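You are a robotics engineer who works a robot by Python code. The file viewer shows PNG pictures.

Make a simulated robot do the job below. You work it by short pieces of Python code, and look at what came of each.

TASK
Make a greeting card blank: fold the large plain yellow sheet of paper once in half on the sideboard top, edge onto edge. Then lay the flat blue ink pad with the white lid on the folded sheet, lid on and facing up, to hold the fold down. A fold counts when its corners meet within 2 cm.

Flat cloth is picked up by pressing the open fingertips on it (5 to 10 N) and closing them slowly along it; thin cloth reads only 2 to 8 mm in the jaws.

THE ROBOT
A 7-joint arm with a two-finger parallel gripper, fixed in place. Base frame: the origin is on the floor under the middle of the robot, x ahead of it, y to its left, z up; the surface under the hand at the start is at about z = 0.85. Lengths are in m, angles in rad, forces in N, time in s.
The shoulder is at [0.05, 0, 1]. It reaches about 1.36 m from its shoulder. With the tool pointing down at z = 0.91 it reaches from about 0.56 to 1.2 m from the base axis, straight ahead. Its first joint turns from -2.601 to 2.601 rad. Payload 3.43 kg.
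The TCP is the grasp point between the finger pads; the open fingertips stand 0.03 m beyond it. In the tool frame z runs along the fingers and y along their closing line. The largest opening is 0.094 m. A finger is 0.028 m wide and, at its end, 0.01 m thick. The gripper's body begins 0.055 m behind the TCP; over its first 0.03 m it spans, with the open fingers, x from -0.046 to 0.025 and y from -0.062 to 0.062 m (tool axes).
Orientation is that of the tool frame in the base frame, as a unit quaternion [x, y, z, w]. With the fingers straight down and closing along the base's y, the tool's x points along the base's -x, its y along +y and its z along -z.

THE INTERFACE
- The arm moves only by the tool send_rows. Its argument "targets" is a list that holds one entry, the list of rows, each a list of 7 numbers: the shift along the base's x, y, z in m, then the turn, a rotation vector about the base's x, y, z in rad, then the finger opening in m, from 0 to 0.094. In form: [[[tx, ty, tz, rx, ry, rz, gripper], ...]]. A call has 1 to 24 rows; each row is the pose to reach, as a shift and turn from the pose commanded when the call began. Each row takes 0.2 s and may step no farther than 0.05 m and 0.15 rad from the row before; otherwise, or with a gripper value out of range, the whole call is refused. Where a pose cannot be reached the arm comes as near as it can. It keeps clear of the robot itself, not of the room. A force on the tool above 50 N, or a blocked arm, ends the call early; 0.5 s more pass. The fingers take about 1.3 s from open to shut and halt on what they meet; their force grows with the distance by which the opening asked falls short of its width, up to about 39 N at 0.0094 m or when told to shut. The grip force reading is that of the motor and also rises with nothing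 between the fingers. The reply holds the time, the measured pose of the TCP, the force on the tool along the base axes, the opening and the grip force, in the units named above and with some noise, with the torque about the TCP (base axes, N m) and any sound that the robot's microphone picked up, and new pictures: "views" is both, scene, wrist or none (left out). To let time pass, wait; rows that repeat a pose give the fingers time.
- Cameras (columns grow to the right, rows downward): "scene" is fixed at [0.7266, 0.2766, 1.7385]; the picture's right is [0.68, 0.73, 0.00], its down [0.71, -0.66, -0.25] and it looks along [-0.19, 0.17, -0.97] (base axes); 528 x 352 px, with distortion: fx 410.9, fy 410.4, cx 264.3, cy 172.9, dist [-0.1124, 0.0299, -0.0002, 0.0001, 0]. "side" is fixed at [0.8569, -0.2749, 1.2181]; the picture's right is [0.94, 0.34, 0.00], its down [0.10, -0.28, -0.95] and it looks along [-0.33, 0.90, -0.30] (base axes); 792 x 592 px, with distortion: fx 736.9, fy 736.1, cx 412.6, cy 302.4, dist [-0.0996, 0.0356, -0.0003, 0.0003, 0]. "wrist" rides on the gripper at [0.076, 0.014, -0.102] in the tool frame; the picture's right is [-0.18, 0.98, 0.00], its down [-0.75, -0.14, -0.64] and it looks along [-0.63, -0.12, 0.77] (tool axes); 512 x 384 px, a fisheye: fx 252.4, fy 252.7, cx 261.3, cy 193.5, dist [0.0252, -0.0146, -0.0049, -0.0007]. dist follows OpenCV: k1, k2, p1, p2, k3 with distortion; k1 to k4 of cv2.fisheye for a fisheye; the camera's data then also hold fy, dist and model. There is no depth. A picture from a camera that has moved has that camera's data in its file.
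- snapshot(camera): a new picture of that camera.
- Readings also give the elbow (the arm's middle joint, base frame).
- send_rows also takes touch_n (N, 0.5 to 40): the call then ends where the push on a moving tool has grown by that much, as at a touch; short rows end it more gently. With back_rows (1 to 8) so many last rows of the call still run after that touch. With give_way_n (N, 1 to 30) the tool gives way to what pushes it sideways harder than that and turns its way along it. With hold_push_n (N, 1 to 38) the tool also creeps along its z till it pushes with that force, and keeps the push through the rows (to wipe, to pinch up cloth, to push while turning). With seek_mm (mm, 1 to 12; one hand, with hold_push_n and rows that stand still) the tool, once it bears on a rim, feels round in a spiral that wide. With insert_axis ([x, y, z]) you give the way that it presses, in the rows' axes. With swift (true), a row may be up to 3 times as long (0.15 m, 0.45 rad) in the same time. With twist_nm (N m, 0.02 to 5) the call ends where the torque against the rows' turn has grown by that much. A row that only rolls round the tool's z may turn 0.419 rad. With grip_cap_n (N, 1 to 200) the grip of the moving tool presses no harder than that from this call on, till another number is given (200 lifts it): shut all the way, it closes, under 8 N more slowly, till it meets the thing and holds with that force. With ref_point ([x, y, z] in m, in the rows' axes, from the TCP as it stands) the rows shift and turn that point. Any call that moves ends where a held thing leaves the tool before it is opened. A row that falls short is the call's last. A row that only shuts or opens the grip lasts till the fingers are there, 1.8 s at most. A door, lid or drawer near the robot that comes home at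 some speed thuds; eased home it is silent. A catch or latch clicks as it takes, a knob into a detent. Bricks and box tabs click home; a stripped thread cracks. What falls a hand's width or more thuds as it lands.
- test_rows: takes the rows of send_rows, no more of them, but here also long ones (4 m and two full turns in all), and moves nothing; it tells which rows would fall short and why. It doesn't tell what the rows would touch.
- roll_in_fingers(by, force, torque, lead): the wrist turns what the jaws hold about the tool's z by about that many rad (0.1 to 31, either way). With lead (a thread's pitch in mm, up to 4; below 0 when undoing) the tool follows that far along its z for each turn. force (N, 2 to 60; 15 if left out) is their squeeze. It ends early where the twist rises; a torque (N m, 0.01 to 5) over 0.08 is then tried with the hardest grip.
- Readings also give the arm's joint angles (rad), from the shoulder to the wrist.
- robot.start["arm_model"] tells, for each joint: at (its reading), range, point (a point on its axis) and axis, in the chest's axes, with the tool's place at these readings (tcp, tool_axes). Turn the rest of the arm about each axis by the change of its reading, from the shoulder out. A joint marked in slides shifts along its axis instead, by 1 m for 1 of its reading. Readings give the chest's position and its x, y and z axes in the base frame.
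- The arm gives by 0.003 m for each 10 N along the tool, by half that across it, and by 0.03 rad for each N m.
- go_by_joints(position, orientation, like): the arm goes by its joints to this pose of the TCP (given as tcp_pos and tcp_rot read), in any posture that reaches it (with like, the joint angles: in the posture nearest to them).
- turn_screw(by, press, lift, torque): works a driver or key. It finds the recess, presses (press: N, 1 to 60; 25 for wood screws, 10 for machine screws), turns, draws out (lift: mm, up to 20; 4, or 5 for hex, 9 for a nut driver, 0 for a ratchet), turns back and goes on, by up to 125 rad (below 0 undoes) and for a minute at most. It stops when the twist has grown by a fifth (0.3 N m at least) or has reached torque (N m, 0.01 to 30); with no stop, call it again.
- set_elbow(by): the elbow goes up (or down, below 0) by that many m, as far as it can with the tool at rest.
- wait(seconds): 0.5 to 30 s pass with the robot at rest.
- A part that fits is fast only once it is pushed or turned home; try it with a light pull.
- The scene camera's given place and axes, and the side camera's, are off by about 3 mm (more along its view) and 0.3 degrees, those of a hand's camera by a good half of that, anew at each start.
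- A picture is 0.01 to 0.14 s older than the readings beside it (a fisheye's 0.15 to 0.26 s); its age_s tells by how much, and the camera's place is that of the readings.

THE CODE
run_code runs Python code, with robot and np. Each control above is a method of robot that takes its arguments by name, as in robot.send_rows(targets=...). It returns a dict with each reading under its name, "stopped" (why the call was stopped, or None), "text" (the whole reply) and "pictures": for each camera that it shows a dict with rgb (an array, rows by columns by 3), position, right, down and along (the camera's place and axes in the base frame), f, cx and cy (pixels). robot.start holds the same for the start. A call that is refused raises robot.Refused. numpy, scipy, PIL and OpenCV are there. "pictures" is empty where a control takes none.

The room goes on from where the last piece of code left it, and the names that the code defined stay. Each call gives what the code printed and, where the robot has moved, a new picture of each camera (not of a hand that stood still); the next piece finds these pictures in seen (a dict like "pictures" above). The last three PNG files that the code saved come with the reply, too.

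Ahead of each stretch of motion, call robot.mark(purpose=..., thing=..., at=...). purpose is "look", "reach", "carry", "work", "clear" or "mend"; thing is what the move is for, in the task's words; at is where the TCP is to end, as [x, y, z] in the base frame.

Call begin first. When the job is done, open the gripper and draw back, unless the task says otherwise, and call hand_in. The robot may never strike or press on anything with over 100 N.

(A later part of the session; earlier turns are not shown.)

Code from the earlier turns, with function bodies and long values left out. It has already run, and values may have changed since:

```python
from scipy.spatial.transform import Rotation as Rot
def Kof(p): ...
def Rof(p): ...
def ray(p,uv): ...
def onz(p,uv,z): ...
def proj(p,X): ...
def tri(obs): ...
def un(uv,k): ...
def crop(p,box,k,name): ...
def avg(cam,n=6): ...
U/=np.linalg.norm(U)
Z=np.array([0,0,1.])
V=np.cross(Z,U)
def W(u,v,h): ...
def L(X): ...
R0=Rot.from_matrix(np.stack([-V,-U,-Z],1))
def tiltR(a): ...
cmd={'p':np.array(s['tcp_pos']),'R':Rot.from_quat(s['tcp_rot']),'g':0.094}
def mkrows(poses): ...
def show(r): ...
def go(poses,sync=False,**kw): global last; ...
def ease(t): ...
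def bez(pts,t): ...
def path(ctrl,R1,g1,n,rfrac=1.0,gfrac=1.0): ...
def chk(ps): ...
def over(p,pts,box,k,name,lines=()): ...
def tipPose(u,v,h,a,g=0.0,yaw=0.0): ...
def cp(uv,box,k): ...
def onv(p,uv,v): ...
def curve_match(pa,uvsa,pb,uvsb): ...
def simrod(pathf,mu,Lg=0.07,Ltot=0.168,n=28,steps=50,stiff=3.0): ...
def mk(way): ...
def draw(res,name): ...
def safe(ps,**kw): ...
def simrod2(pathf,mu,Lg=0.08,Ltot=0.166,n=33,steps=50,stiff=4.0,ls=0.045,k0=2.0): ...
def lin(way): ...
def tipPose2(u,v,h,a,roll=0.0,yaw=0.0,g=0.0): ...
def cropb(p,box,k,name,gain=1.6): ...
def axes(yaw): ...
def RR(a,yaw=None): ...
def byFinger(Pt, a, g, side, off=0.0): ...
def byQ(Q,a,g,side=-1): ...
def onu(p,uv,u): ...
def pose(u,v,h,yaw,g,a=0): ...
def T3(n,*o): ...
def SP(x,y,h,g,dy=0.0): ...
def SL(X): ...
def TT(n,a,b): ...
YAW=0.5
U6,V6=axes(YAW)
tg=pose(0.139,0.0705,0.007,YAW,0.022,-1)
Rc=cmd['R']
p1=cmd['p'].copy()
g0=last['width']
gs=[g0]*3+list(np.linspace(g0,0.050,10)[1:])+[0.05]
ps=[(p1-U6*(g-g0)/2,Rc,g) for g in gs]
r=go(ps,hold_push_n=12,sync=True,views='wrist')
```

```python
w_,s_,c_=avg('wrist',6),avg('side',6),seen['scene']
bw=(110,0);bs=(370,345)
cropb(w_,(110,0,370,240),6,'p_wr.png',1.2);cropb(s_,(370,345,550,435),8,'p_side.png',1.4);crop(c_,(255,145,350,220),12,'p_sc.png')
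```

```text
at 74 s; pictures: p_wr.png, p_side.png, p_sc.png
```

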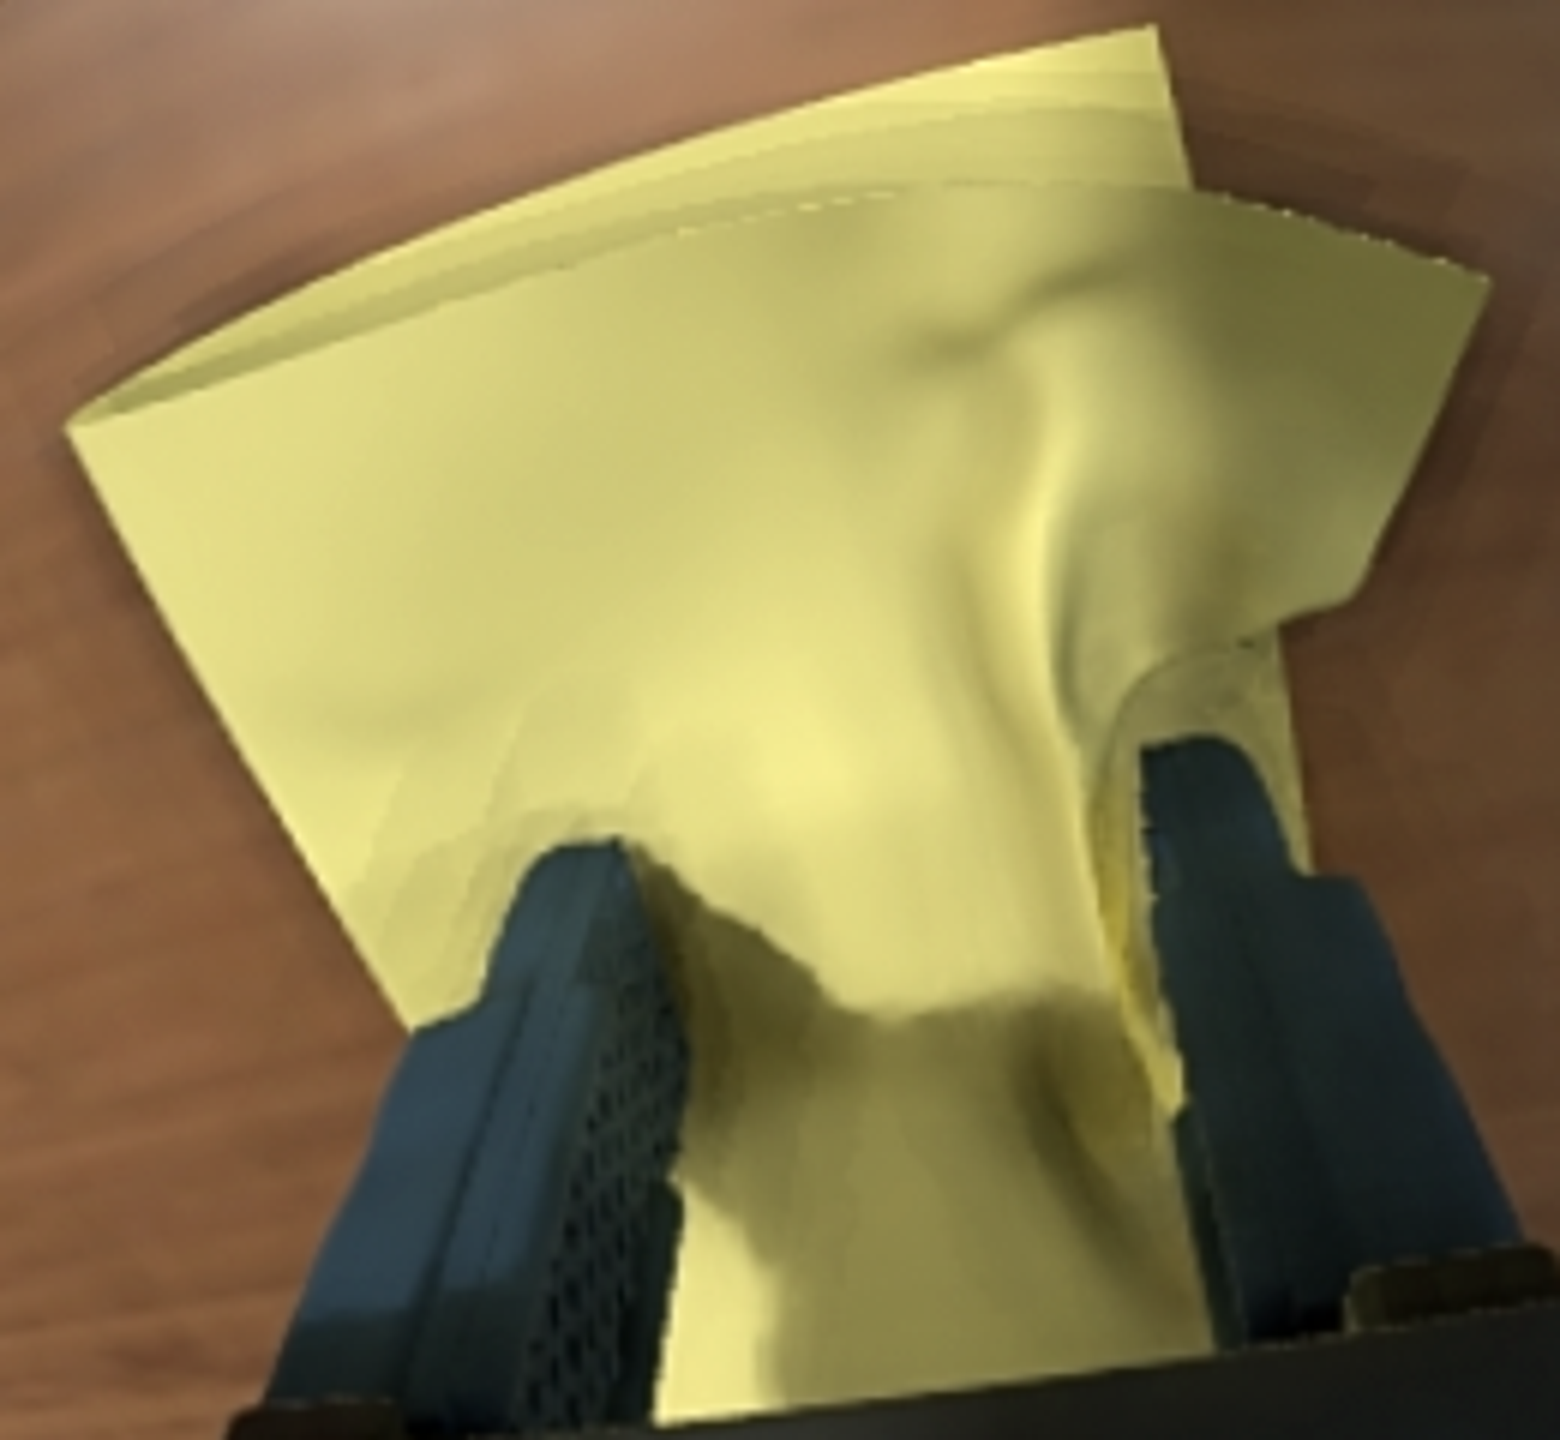

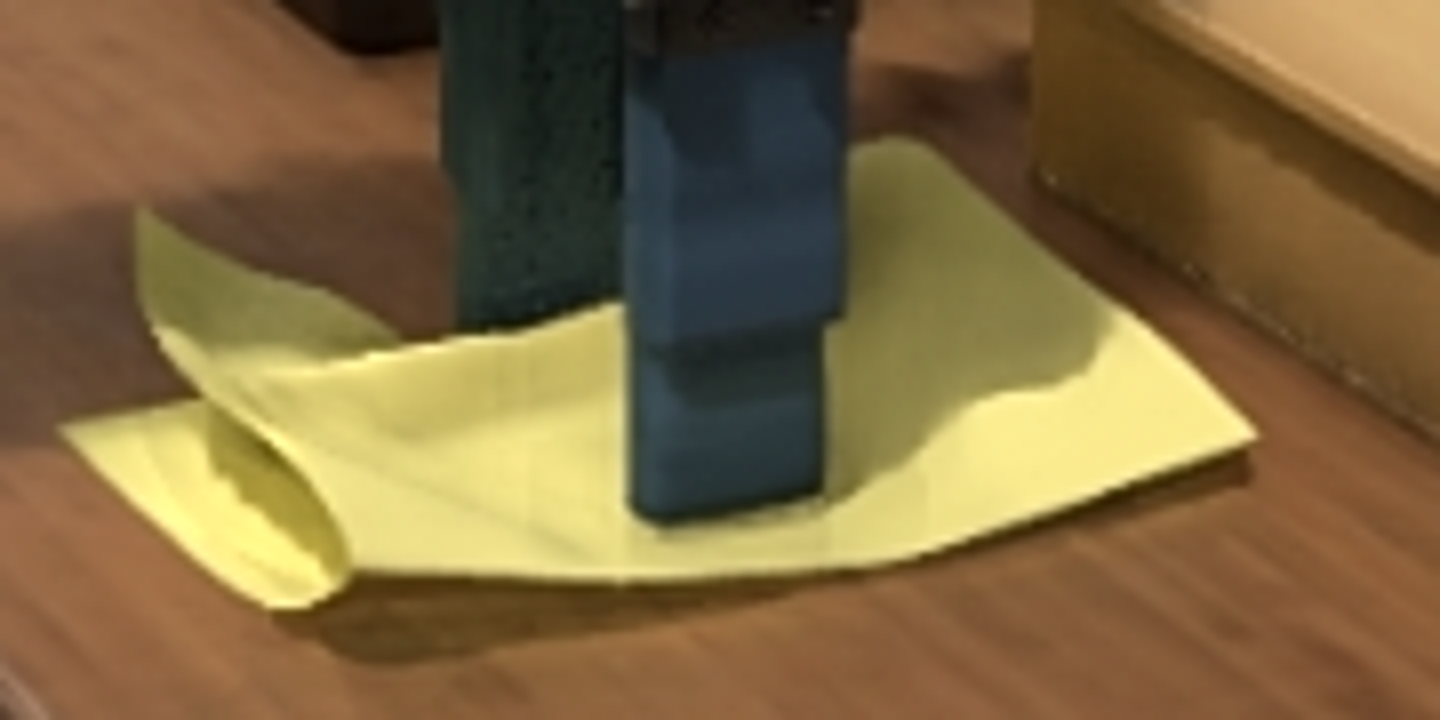

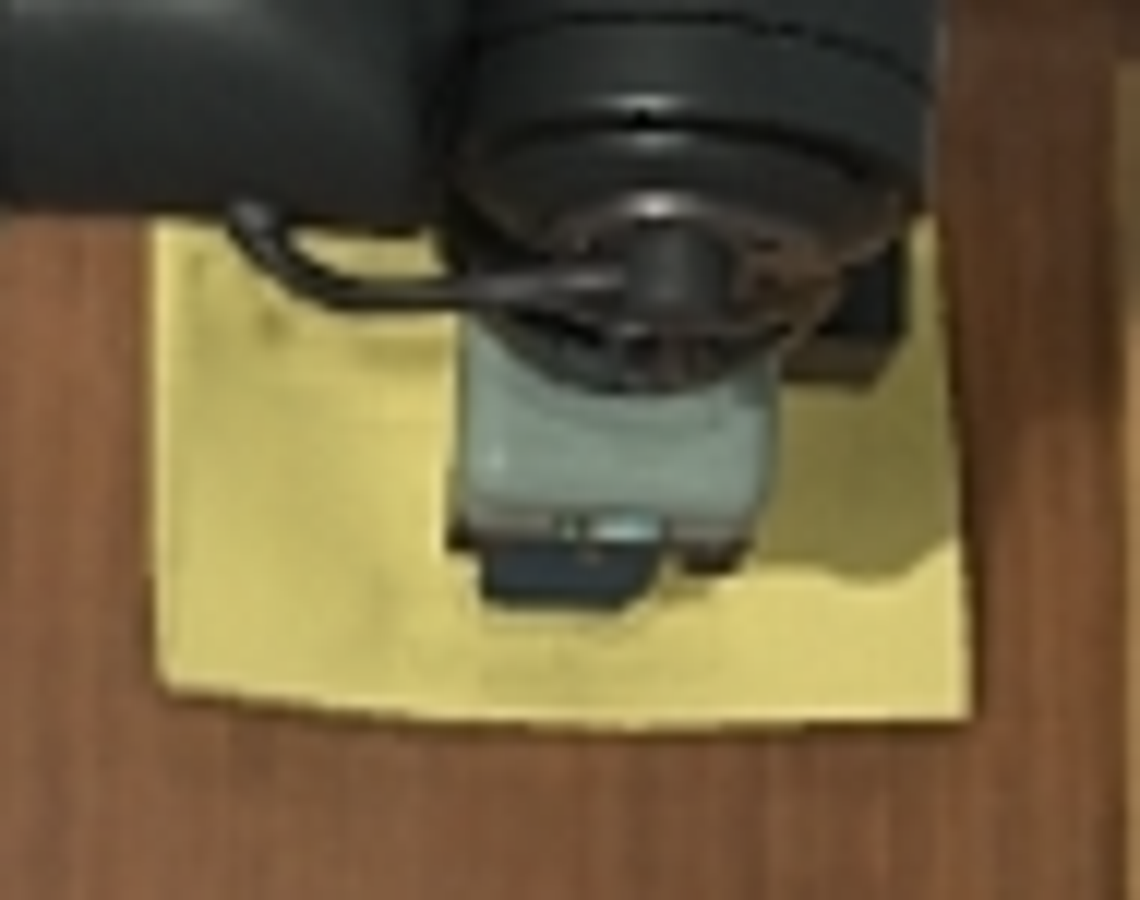

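```python
def TT(n,a,b): return T3(n,(s_,cp(a,bs,8)),(w_,cp(b,bw,6)))
Ap=TT('A',(138,203),(1493,280));k1=TT('k1',(325,290),(1355,597));K1=TT('K1',(355,572),(65,430))
K2=T3('K2',(s_,cp((1260,436),bs,8)),(c_,cp((972,720),(255,145),12)))
Dp=onz(w_,cp((1158,24),bw,6),.8515);print('D',L(Dp),'AD',np.linalg.norm(Ap-Dp),L(Ap)-L(Dp))
print('low edge',L(onz(w_,cp((1312,870),bw,6),.8515)),'foot',L(onz(w_,cp((1105,780),bw,6),.853)))
for x in[(480,333),(620,298)]: print('apex',onu(s_,cp(x,bs,8),.103))
```

```text
A [0.0697 0.012  0.0265] [0.0019, 0.0019]
k1 [0.077  0.0406 0.0105] [0.0008, 0.0008]
K1 [0.1807 0.0024 0.0171] [0.0015, 0.0015]
K2 [0.1732 0.1471 0.0089] [0.001, 0.001]
D [ 0.087  -0.01    0.0015] AD 0.037595051412813114 [-0.0173  0.022   0.025 ]
low edge [0.08   0.0719 0.0015] foot [0.1001 0.0583 0.003 ]
apex [0.103  0.0558 0.0117]
apex [0.103  0.0787 0.0136]
at 74 s; pictures: none, as the robot has not moved
```

```python
def RV(yaw,pitch): return Rot.from_rotvec(Z*np.radians(yaw))*Rot.from_rotvec(V*np.radians(pitch))*Rot.from_rotvec(Z*np.radians(-90))*R0
def byCorner(X,R,g): return (X-R.apply([0.012,0,0.03]),R,g)   # X: middle between the fingertips' corners on the camera side
u0,v0,h0=L(cmd['p']-Z*.03);Ra=cmd['R'];Rb=RV(3,-15);rv=(Rb*Ra.inv()).as_rotvec()
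pb=byCorner(W(0.088,0.072,0.070),Rb,0)[0];pa=cmd['p'].copy();print(L(pb))
ps=[];N=17
for i in range(1,N+1):
    t=i/N;k=np.clip((i-4)/(N-4),0,1);k=.6*k+.4*ease(k)
    p=pa+(pb-pa)*k;p[2]=pa[2]+(pb[2]+0.004-pa[2])*ease(min(1,t/0.42))
    ps.append((p,Rot.from_rotvec(rv*k)*Ra,0.05 if i<8 else (0.055 if i<9 else 0.06)))
robot.mark(purpose='mend',thing='large plain yellow sheet of paper',at=list(map(float,ps[-1][0])))
r=safe(ps)
```

```text
[0.0918 0.0722 0.1021]
max step 0.015915018824778193 0.1422694665445391
t 78.1 stop None tcp [0.6047, 0.5095, 0.9528] tipL [0.099  0.0717 0.0738] F [0.4, 0.4, -0.5] T [0.02, -0.03, 0.01] w 0.0597 gf 0.1 q [-0.812, 1.763, 0.134, 0.134, -0.265, -1.766, 1.546]
at 78 s; pictures: scene, wrist, side
```

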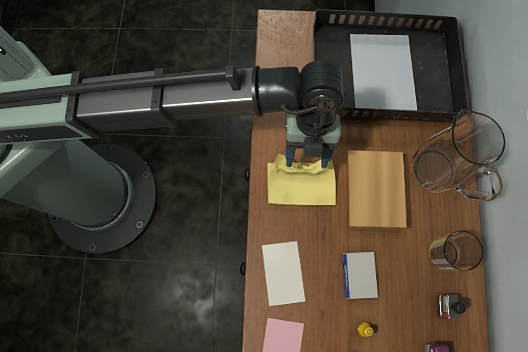

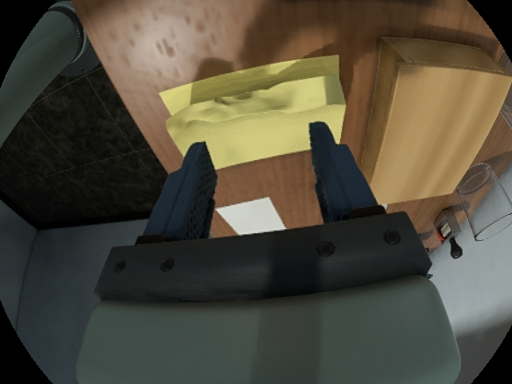

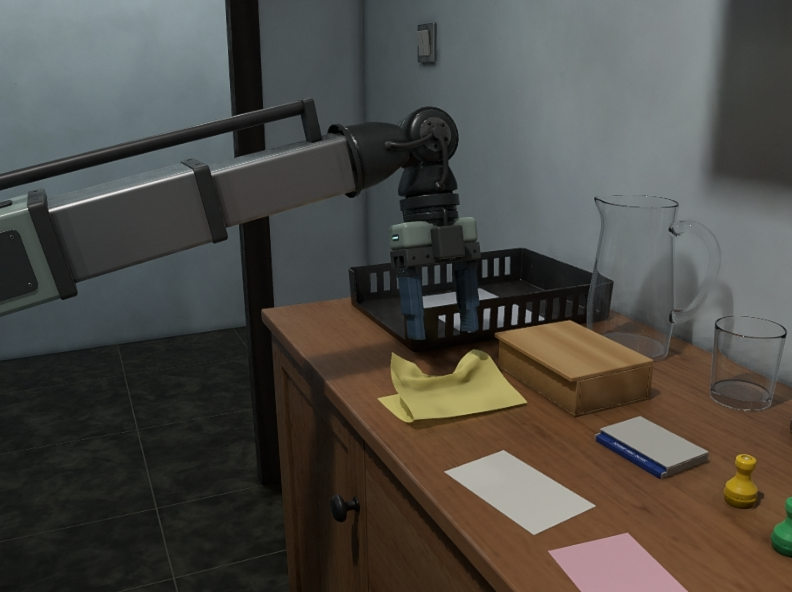

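```python
cmd['p']=np.array(last['tcp_pos'])
w_,s_,c_=avg('wrist',6),avg('side',6),seen['scene']
bw=(140,30);bs=(365,335)
cropb(w_,(140,30,390,220),6,'p_wr.png',1.3);cropb(s_,(365,335,545,435),8,'p_side.png',1.4)
```

```text
at 78 s; pictures: p_wr.png, p_side.png
```

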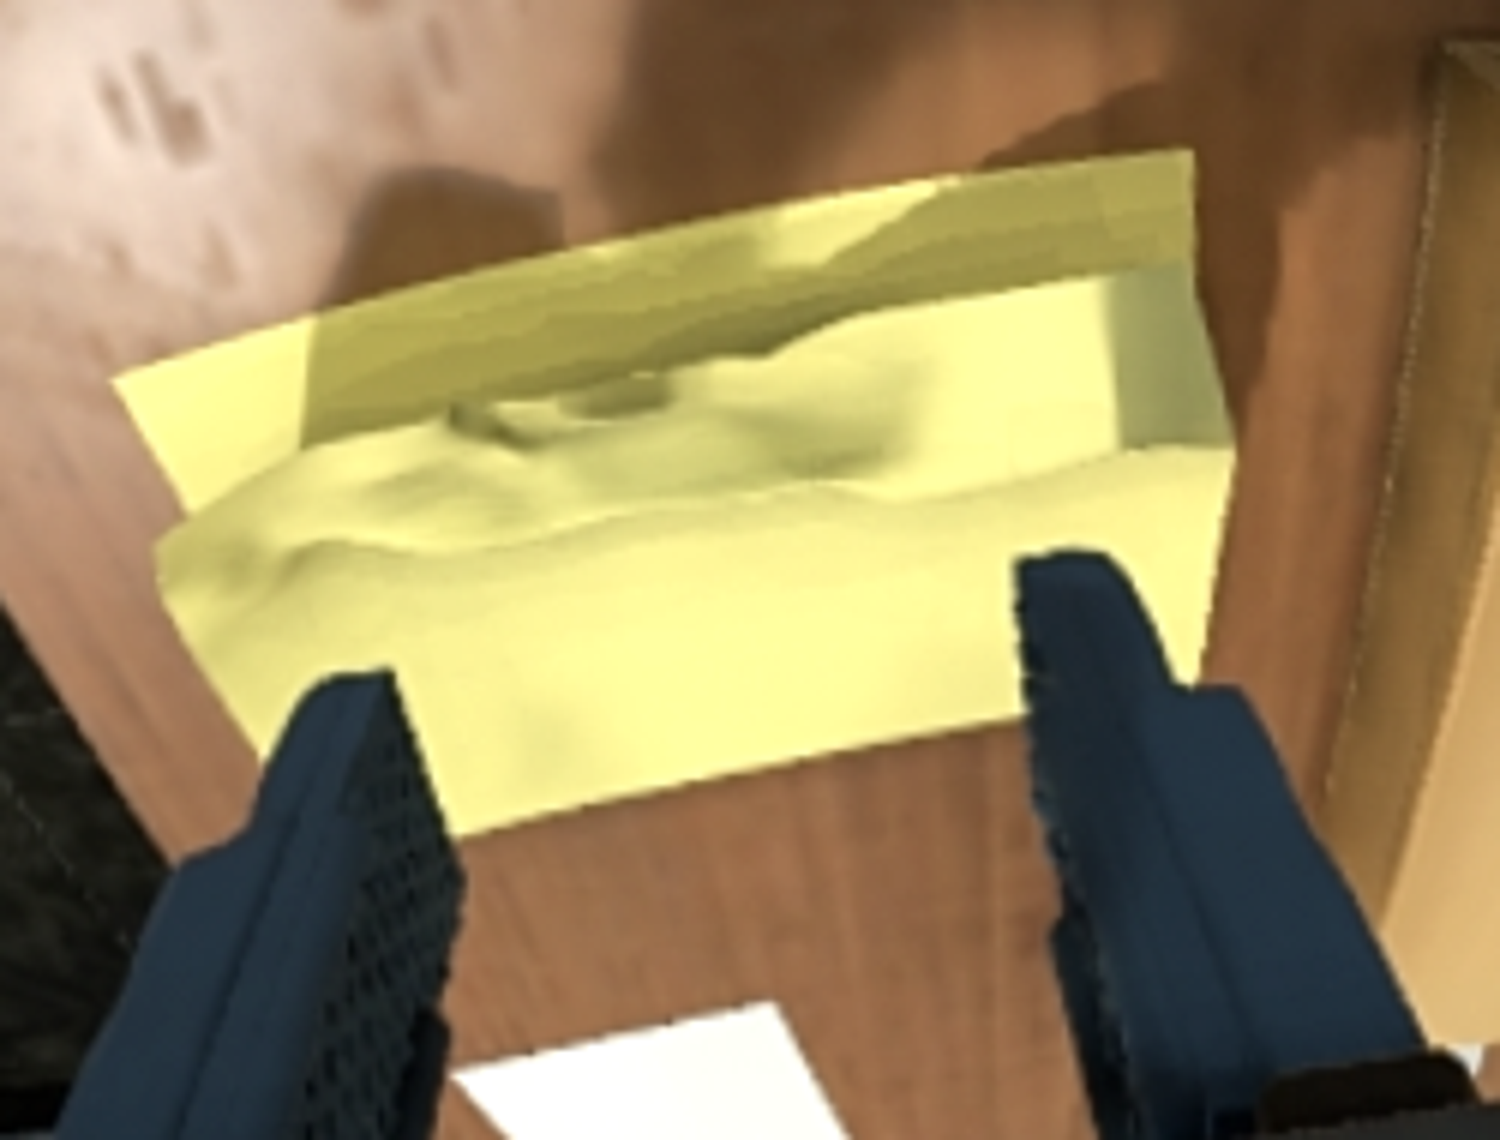

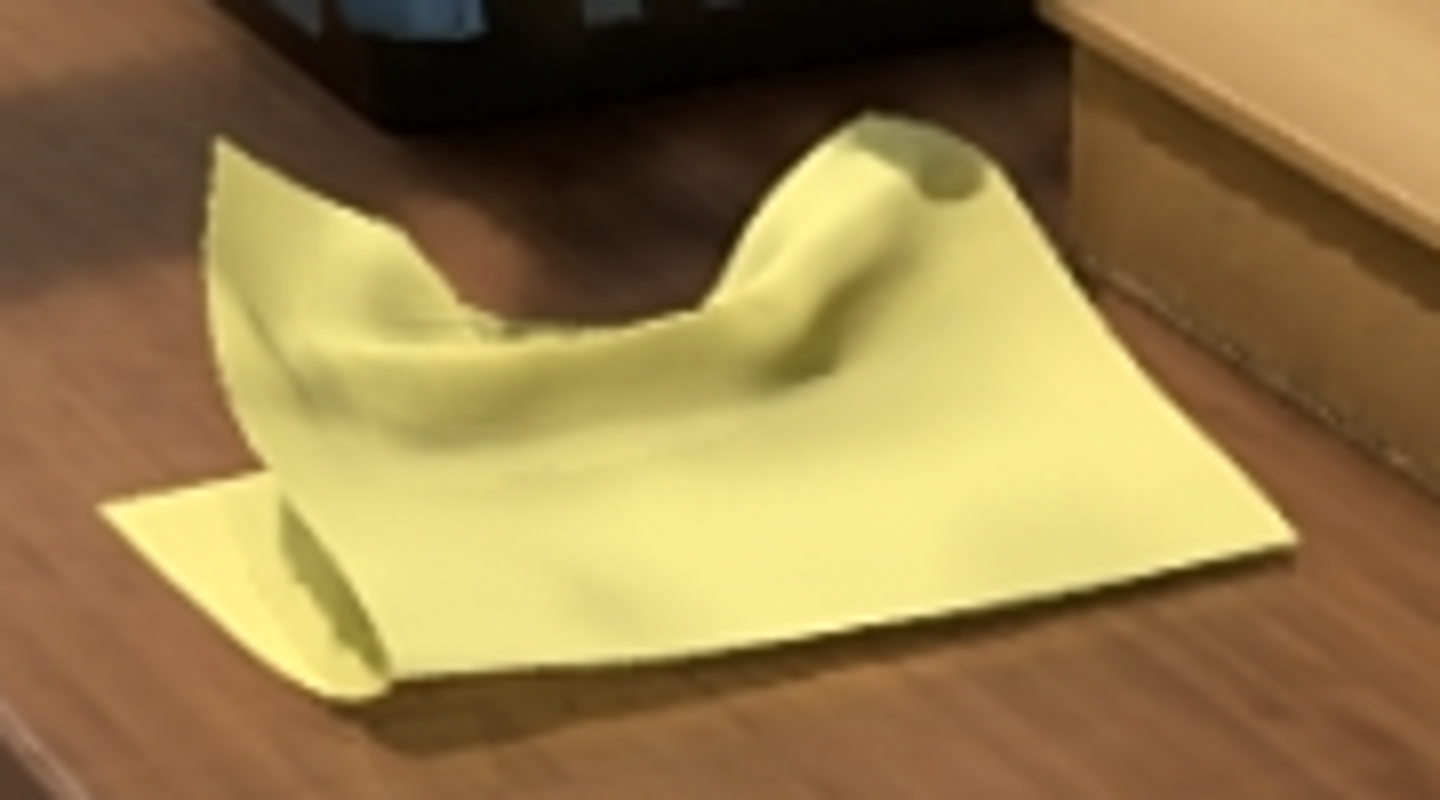

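```python
c_=avg('scene',6);crop(c_,(255,140,350,215),14,'p_sc.png')
Ap=TT('A',(218,135),(153,548));Bp=TT('B',(868,110),(1192,262))
Dp=onz(w_,cp((109,379),bw,6),.8515);Cp=onz(w_,cp((1193,148),bw,6),.8515);print('D',L(Dp),'C',L(Cp))
we=[cp(x,bw,6) for x in[(153,548),(300,452),(455,408),(640,375),(770,352),(860,315),(1030,288),(1192,262)]]
E=curve_match(s_,[cp(x,bs,8) for x in[(300,190),(400,230),(460,300),(520,322),(720,280),(760,205),(810,155)]],w_,we)
print('apex');curve_match(s_,[cp(x,bs,8) for x in[(400,345),(550,347),(700,312),(800,240),(900,178)]],w_,[cp(x,bw,6) for x in[(320,540),(460,548),(640,508),(820,485),(910,497),(1120,452),(1235,450)]])
K1=T3('K1',(s_,cp((392,682),bs,8)),(c_,(267.7,203)));K2=T3('K2',(s_,cp((1300,540),bs,8)),(c_,(335.5,205)))
```

```text
A [0.0797 0.015  0.0541] [0.0019, 0.0019]
B [0.0715 0.128  0.0382] [0.0006, 0.0006]
D [ 0.0849 -0.0097  0.0015] C [0.0744 0.1383 0.0015]
[0.0783 0.0304 0.0421] [0.0, 0.0]
[0.0813 0.0454 0.0345] [0.0, 0.0]
[0.0874 0.0526 0.0244] [0.0, 0.0]
[0.0896 0.0616 0.0202] [0.0001, 0.0001]
[0.085  0.0969 0.0198] [0.0, 0.0]
[0.0792 0.1063 0.0286] [0.0001, 0.0001]
[0.0751 0.1167 0.0339] [0.0001, 0.0001]
apex
[0.1059 0.0354 0.0272] [0.0, 0.0]
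[0.1077 0.0584 0.0238] [0.0001, 0.0001]
[0.1065 0.0835 0.025 ] [0.0, 0.0]
[0.1034 0.1013 0.0327] [0.0, 0.0]
[0.097  0.1213 0.0373] [0.0, 0.0]
K1 [0.1843 0.0003 0.0153] [0.0017, 0.0017]
K2 [0.1734 0.1475 0.005 ] [0.0008, 0.0008]
at 78 s; pictures: p_sc.png
```

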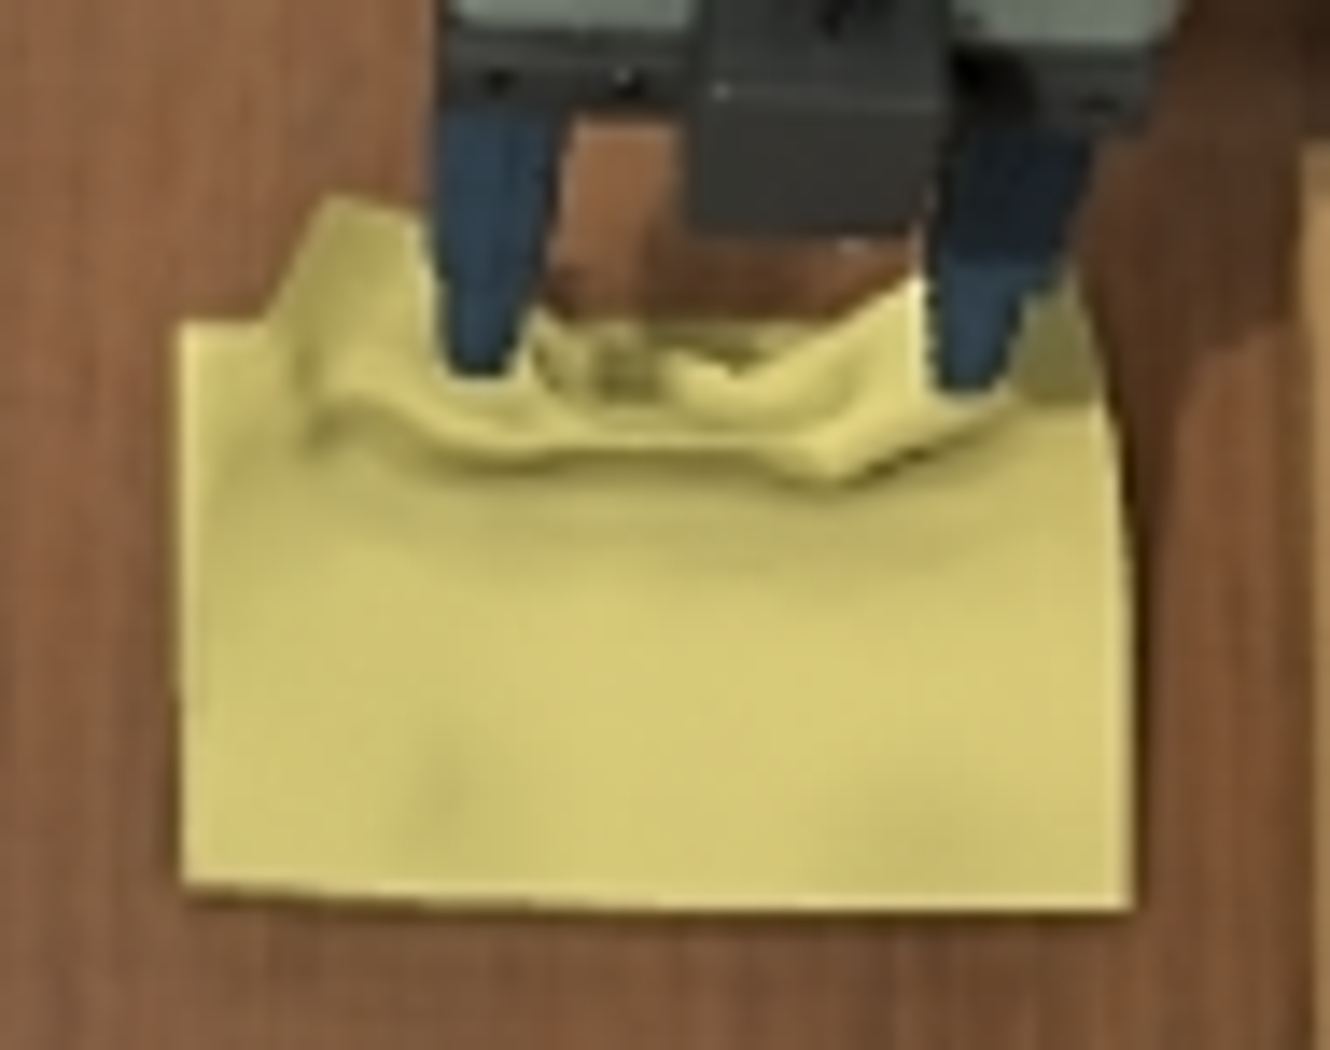

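```python
Rb=RV(3,-15)
way=[(0.088,0.0735,0.064,.06),(0.088,0.0755,0.052,.06),(0.088,0.076,0.040,.06),(0.0875,0.076,0.030,.06),(0.0865,0.076,0.021,.064),(0.0855,0.076,0.013,.068),(0.085,0.076,0.008,.068),(0.085,0.076,0.006,.068)]
ps=[byCorner(W(u,v,h),Rb,g) for u,v,h,g in way]
robot.mark(purpose='mend',thing='large plain yellow sheet of paper',at=list(map(float,ps[-1][0]-Z*.003)))
r=safe(ps,views='wrist')
cropb(r['pictures']['wrist'],(110,60,410,250),5,'p_wr.png',1.2)
```

```text
max step 0.012165525060596358 2.2388016169968653e-16
t 80.1 stop None tcp [0.6068, 0.5161, 0.8894] tipL [0.0955 0.0778 0.0104] F [-0.2, 0.4, 1.1] T [0.01, 0.02, 0.02] w 0.0676 gf 0.1 q [-0.815, 1.679, 0.131, 0.131, -0.262, -1.681, 1.571]
at 80 s; pictures: scene, wrist, side, p_wr.png
```

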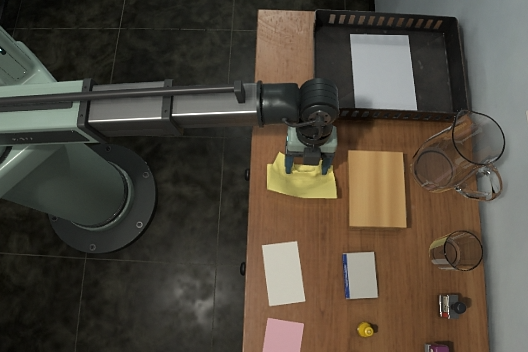

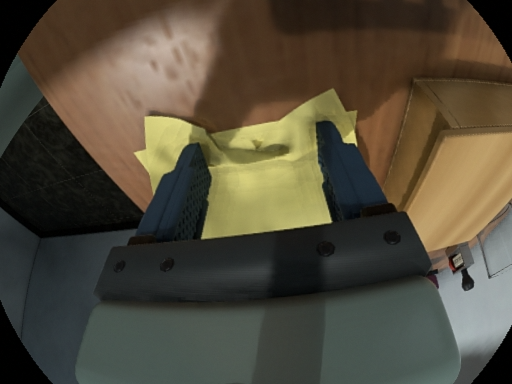

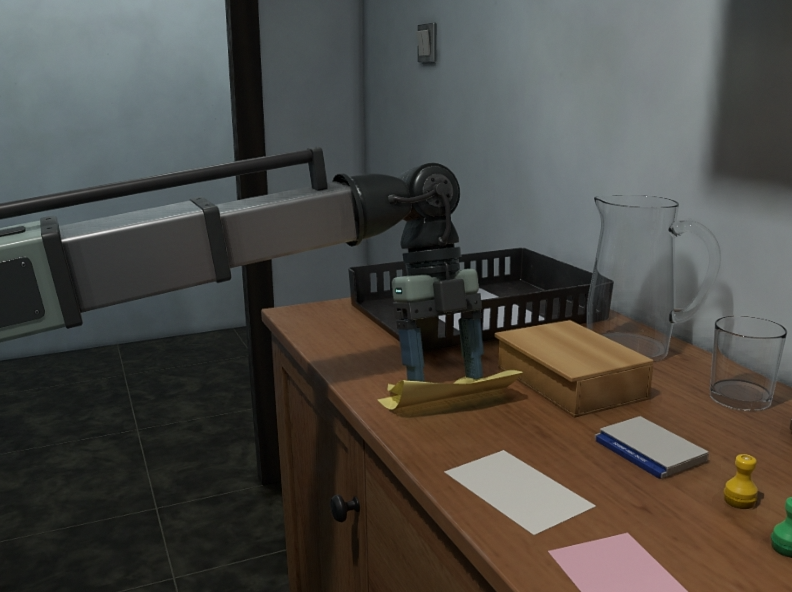

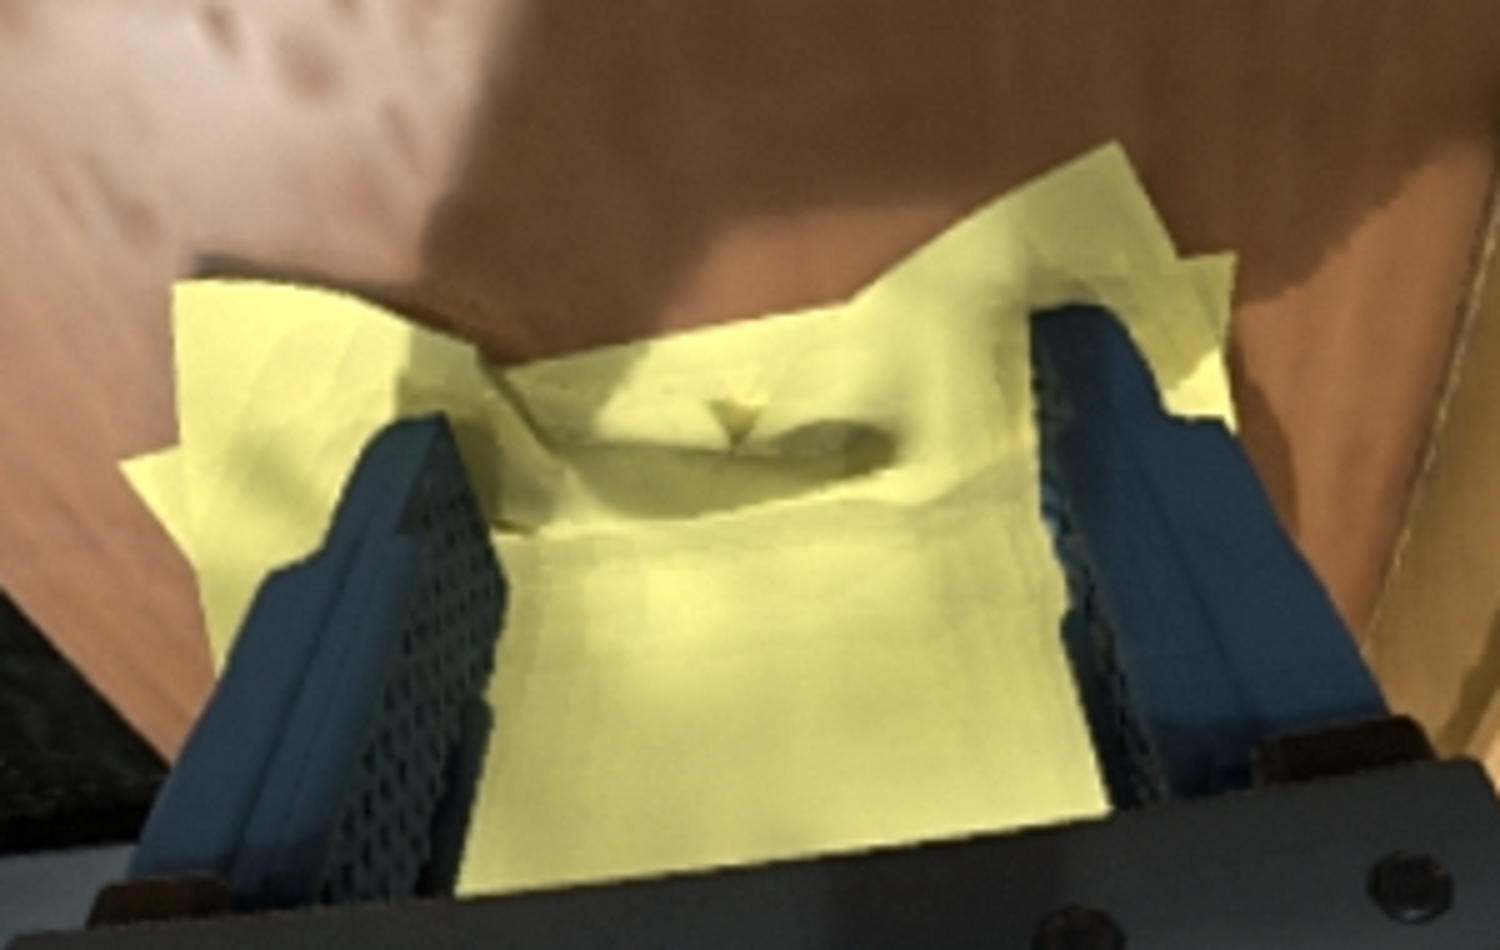

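```python
p1=cmd['p'].copy()
r=go([(p1,Rb,g) for g in [0.068]*5+list(np.linspace(0.068,0.094,8)[1:])+[0.094]],hold_push_n=12,sync=True,views='wrist');print(r['text'])
cropb(r['pictures']['wrist'],(110,60,410,250),5,'p_wr.png',1.2)
```

```text
t 83.1 stop None tcp [0.6099, 0.5139, 0.8832] tipL [0.0993 0.0786 0.0042] F [1.2, 1.0, 12.7] T [0.02, 0.05, 0.0] w 0.0928 gf 0.0 q [-0.81, 1.67, 0.131, 0.131, -0.26, -1.674, 1.567]
time_s: 83.1
tcp_pos: [0.6099, 0.5139, 0.8832]
tcp_rot: [0.378, 0.916, -0.05, 0.12]
contact_force: [1.2, 1.0, 12.7]
mean force: [-0.18, 0.76, 9.34]
torque: [0.02, 0.05, 0.0]
width: 0.0928
grip_force: 0.0
joint angles: [-0.81, 1.67, 0.131, 0.131, -0.26, -1.674, 1.567]
elbow: [0.5058, 0.481, 1.0671]
joints allow a turn about the tool's z of: [1.396, -4.538]
chest position: [-0.0012, 0.0003, 0.9989]
chest axes: [[1.0, 0.0, 0.0002], [0.0, 1.0, 0.0002], [-0.0002, -0.0002, 1.0]]
at 83 s; pictures: scene, wrist, side, p_wr.png
```

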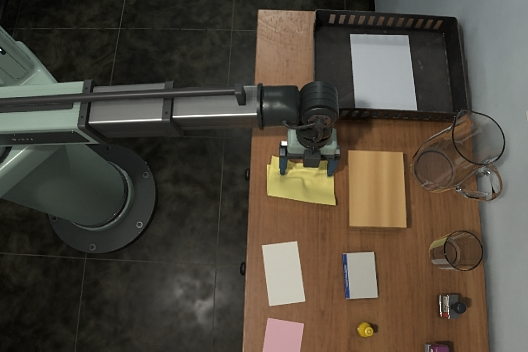

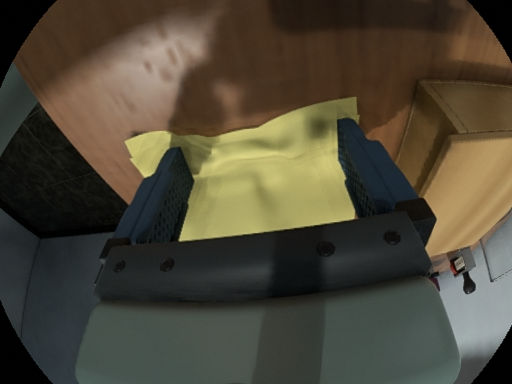

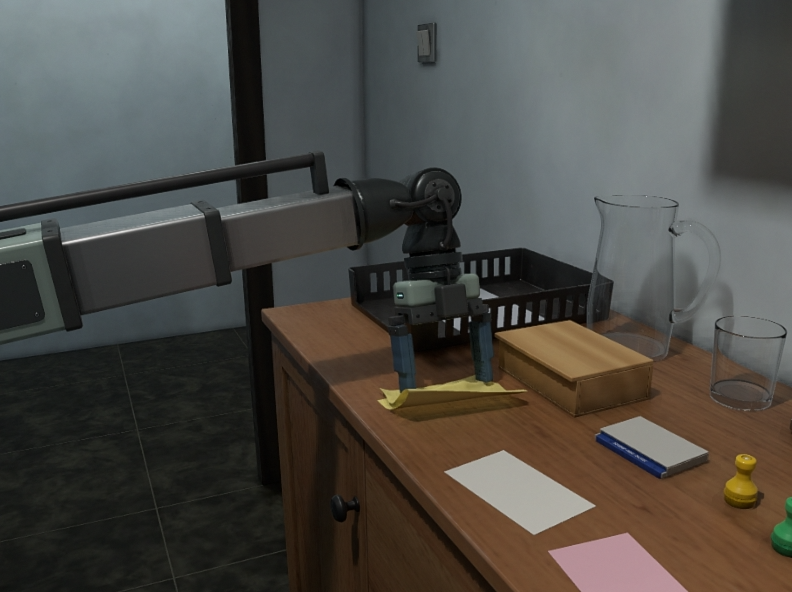

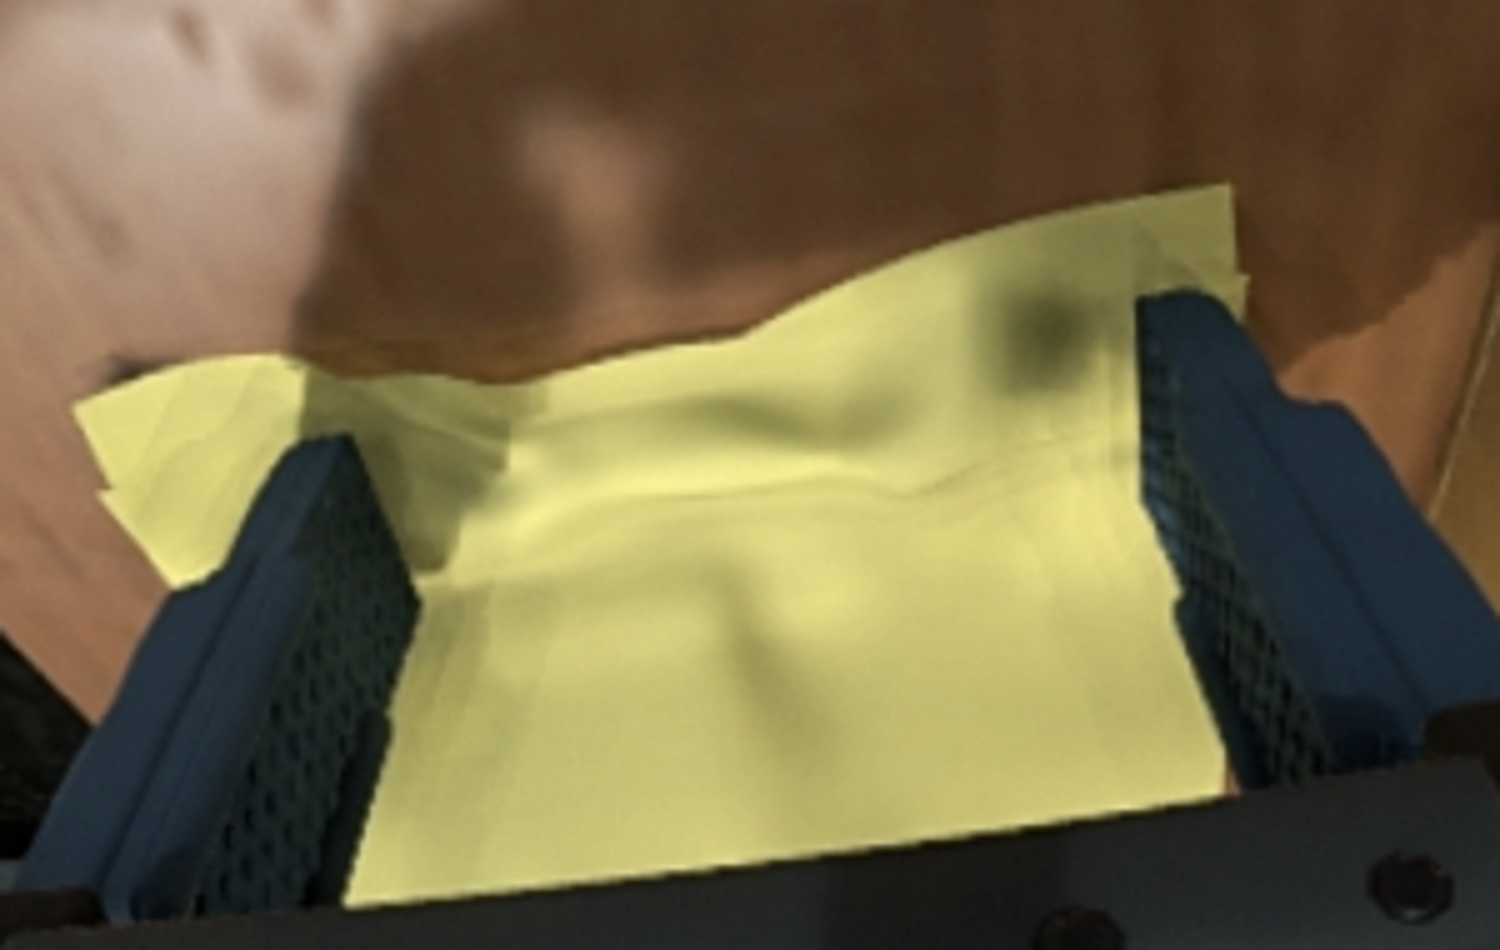

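```python
w_,s_,c_=avg('wrist',6),avg('side',6),avg('scene',6)
bw=(110,60);bs=(365,360);bc=(255,140)
for n,x in dict(A=(72,407),D=(97,495),B=(1230,182),C=(1250,276),mid=(640,352)).items(): print(n,L(onz(w_,cp(x,bw,5),.852)),L(onz(w_,cp(x,bw,5),.857)))
cropb(s_,(365,360,545,430),8,'p_side.png',1.4);crop(c_,(255,140,350,215),14,'p_sc.png')
```

```text
A [ 0.0755 -0.0045  0.002 ] [ 0.0717 -0.0004  0.007 ]
D [ 0.0908 -0.0095  0.002 ] [ 0.0864 -0.0051  0.007 ]
B [0.0678 0.133  0.002 ] [0.0644 0.1309 0.007 ]
C [0.0811 0.1372 0.002 ] [0.0771 0.1349 0.007 ]
mid [0.0831 0.0667 0.002 ] [0.079  0.0676 0.007 ]
at 83 s; pictures: p_side.png, p_sc.png
```

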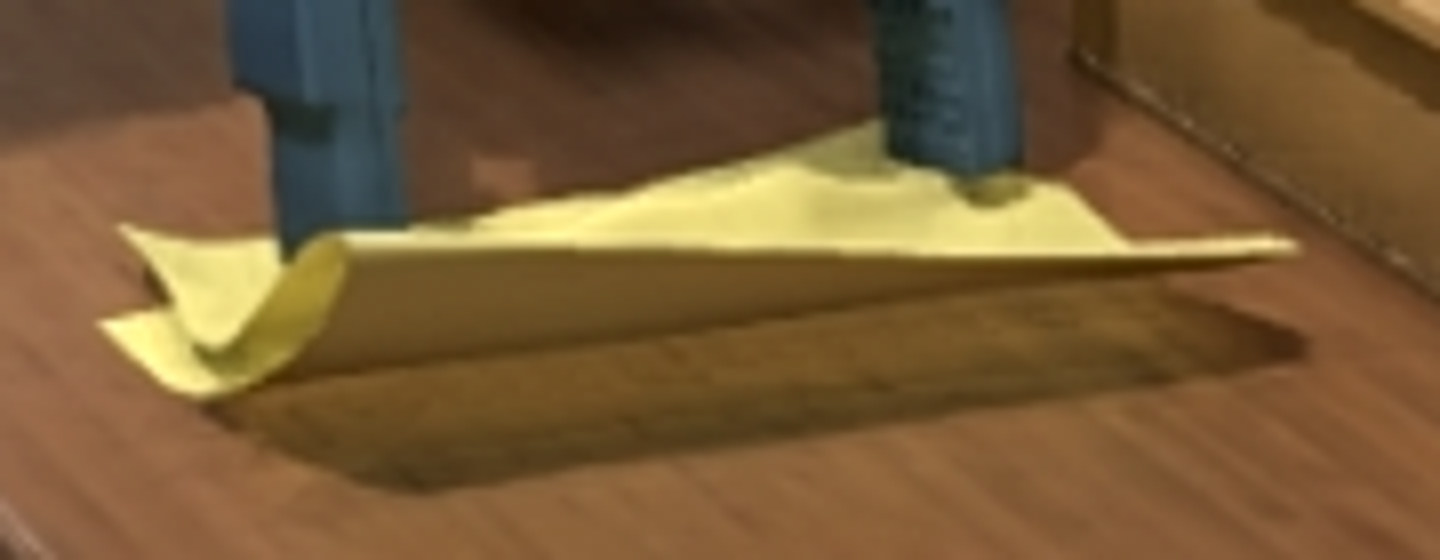

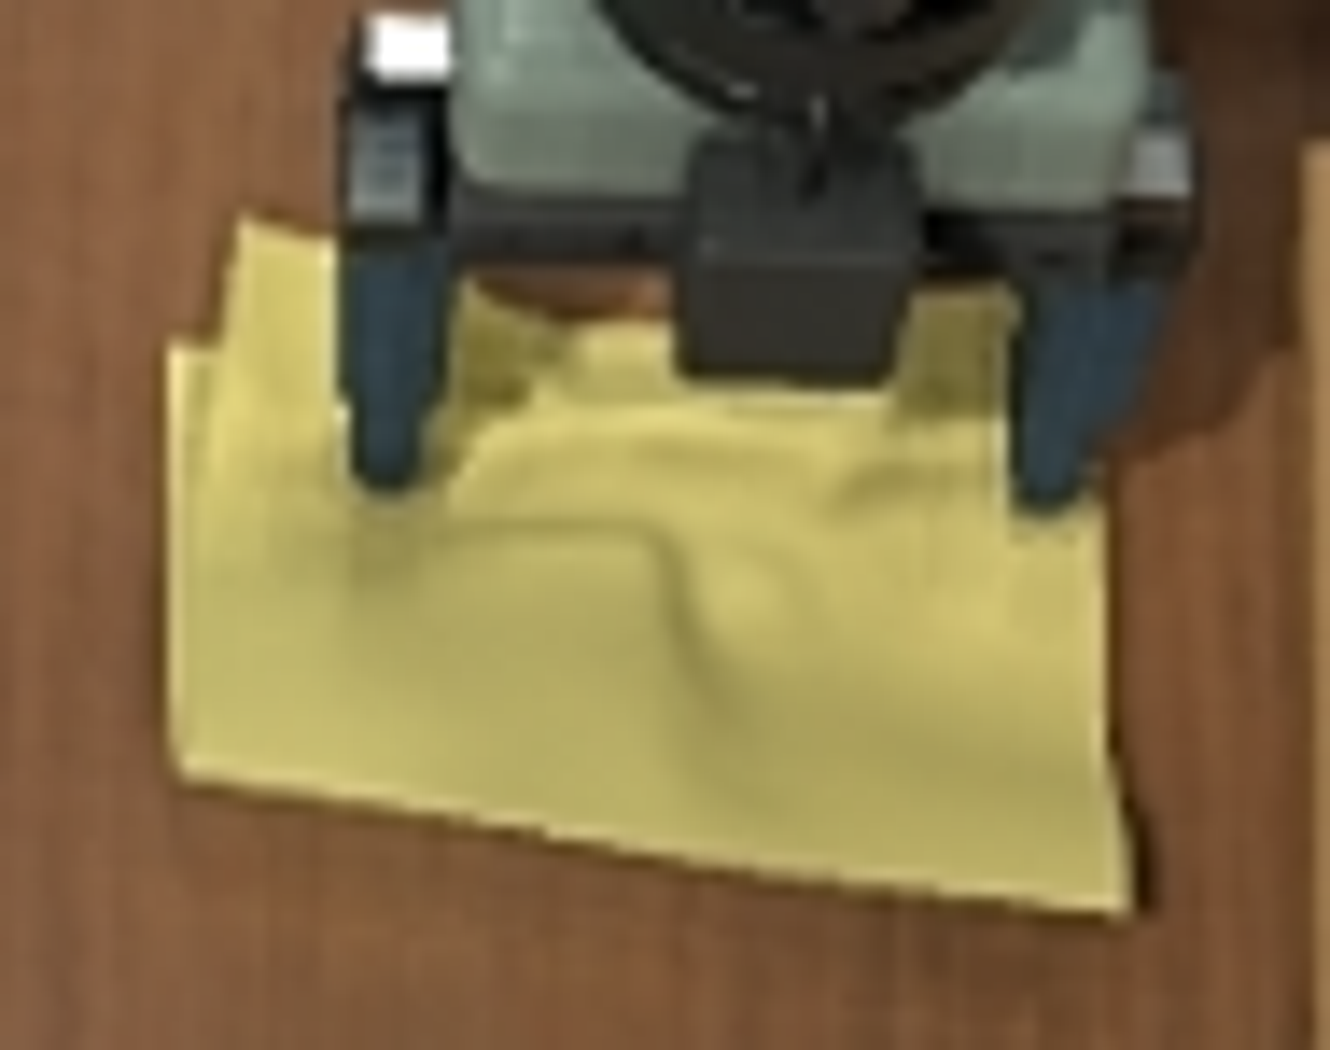

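```python
pa=cmd['p'].copy();Ra=cmd['R'];Rn=RV(4,0)
ps=path([pa+Z*0.05-U*0.008,pa+Z*0.085+U*0.0,W(0.15,0.066,0.03+0.078)],Rn,0.094,9)
robot.mark(purpose='clear',thing='large plain yellow sheet of paper',at=list(map(float,ps[-1][0])))
r=safe(ps)
```

```text
max step 0.017512566135151956 0.04354957638918225
t 85.4 stop None tcp [0.6387, 0.4613, 0.9528] tipL [0.1498 0.0645 0.0728] F [-0.6, 0.1, 0.7] T [0.02, 0.02, 0.02] w 0.0939 gf 0.2 q [-0.663, 1.773, 0.133, 0.133, 0.003, -1.772, 1.431]
at 85 s; pictures: scene, wrist, side
```

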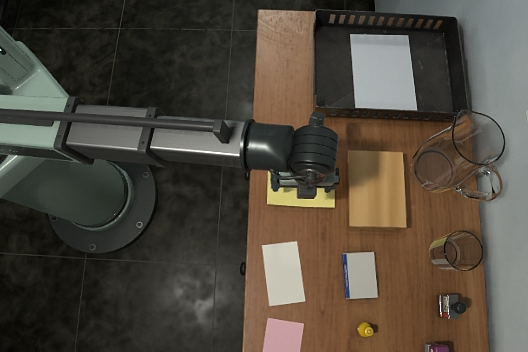

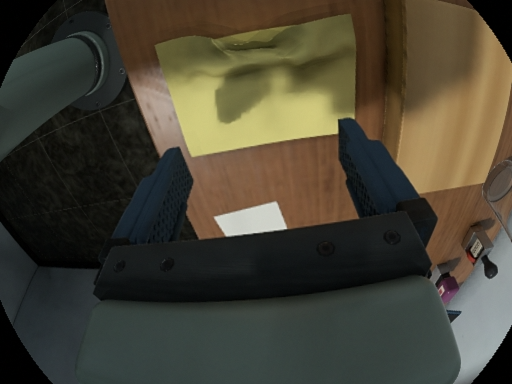

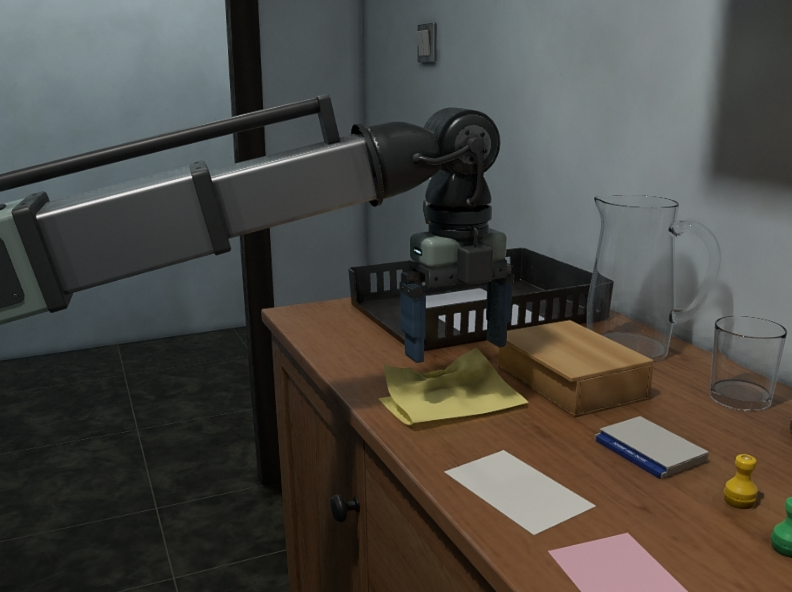

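```python
cmd['p']=np.array(last['tcp_pos'])
w_,s_,c_=avg('wrist',6),avg('side',6),seen['scene']
bw=(130,0);bs=(365,335)
cropb(w_,(130,0,380,190),6,'p_wr.png',1.3);cropb(s_,(365,335,545,435),8,'p_side.png',1.4)
```

```text
at 85 s; pictures: p_wr.png, p_side.png
```

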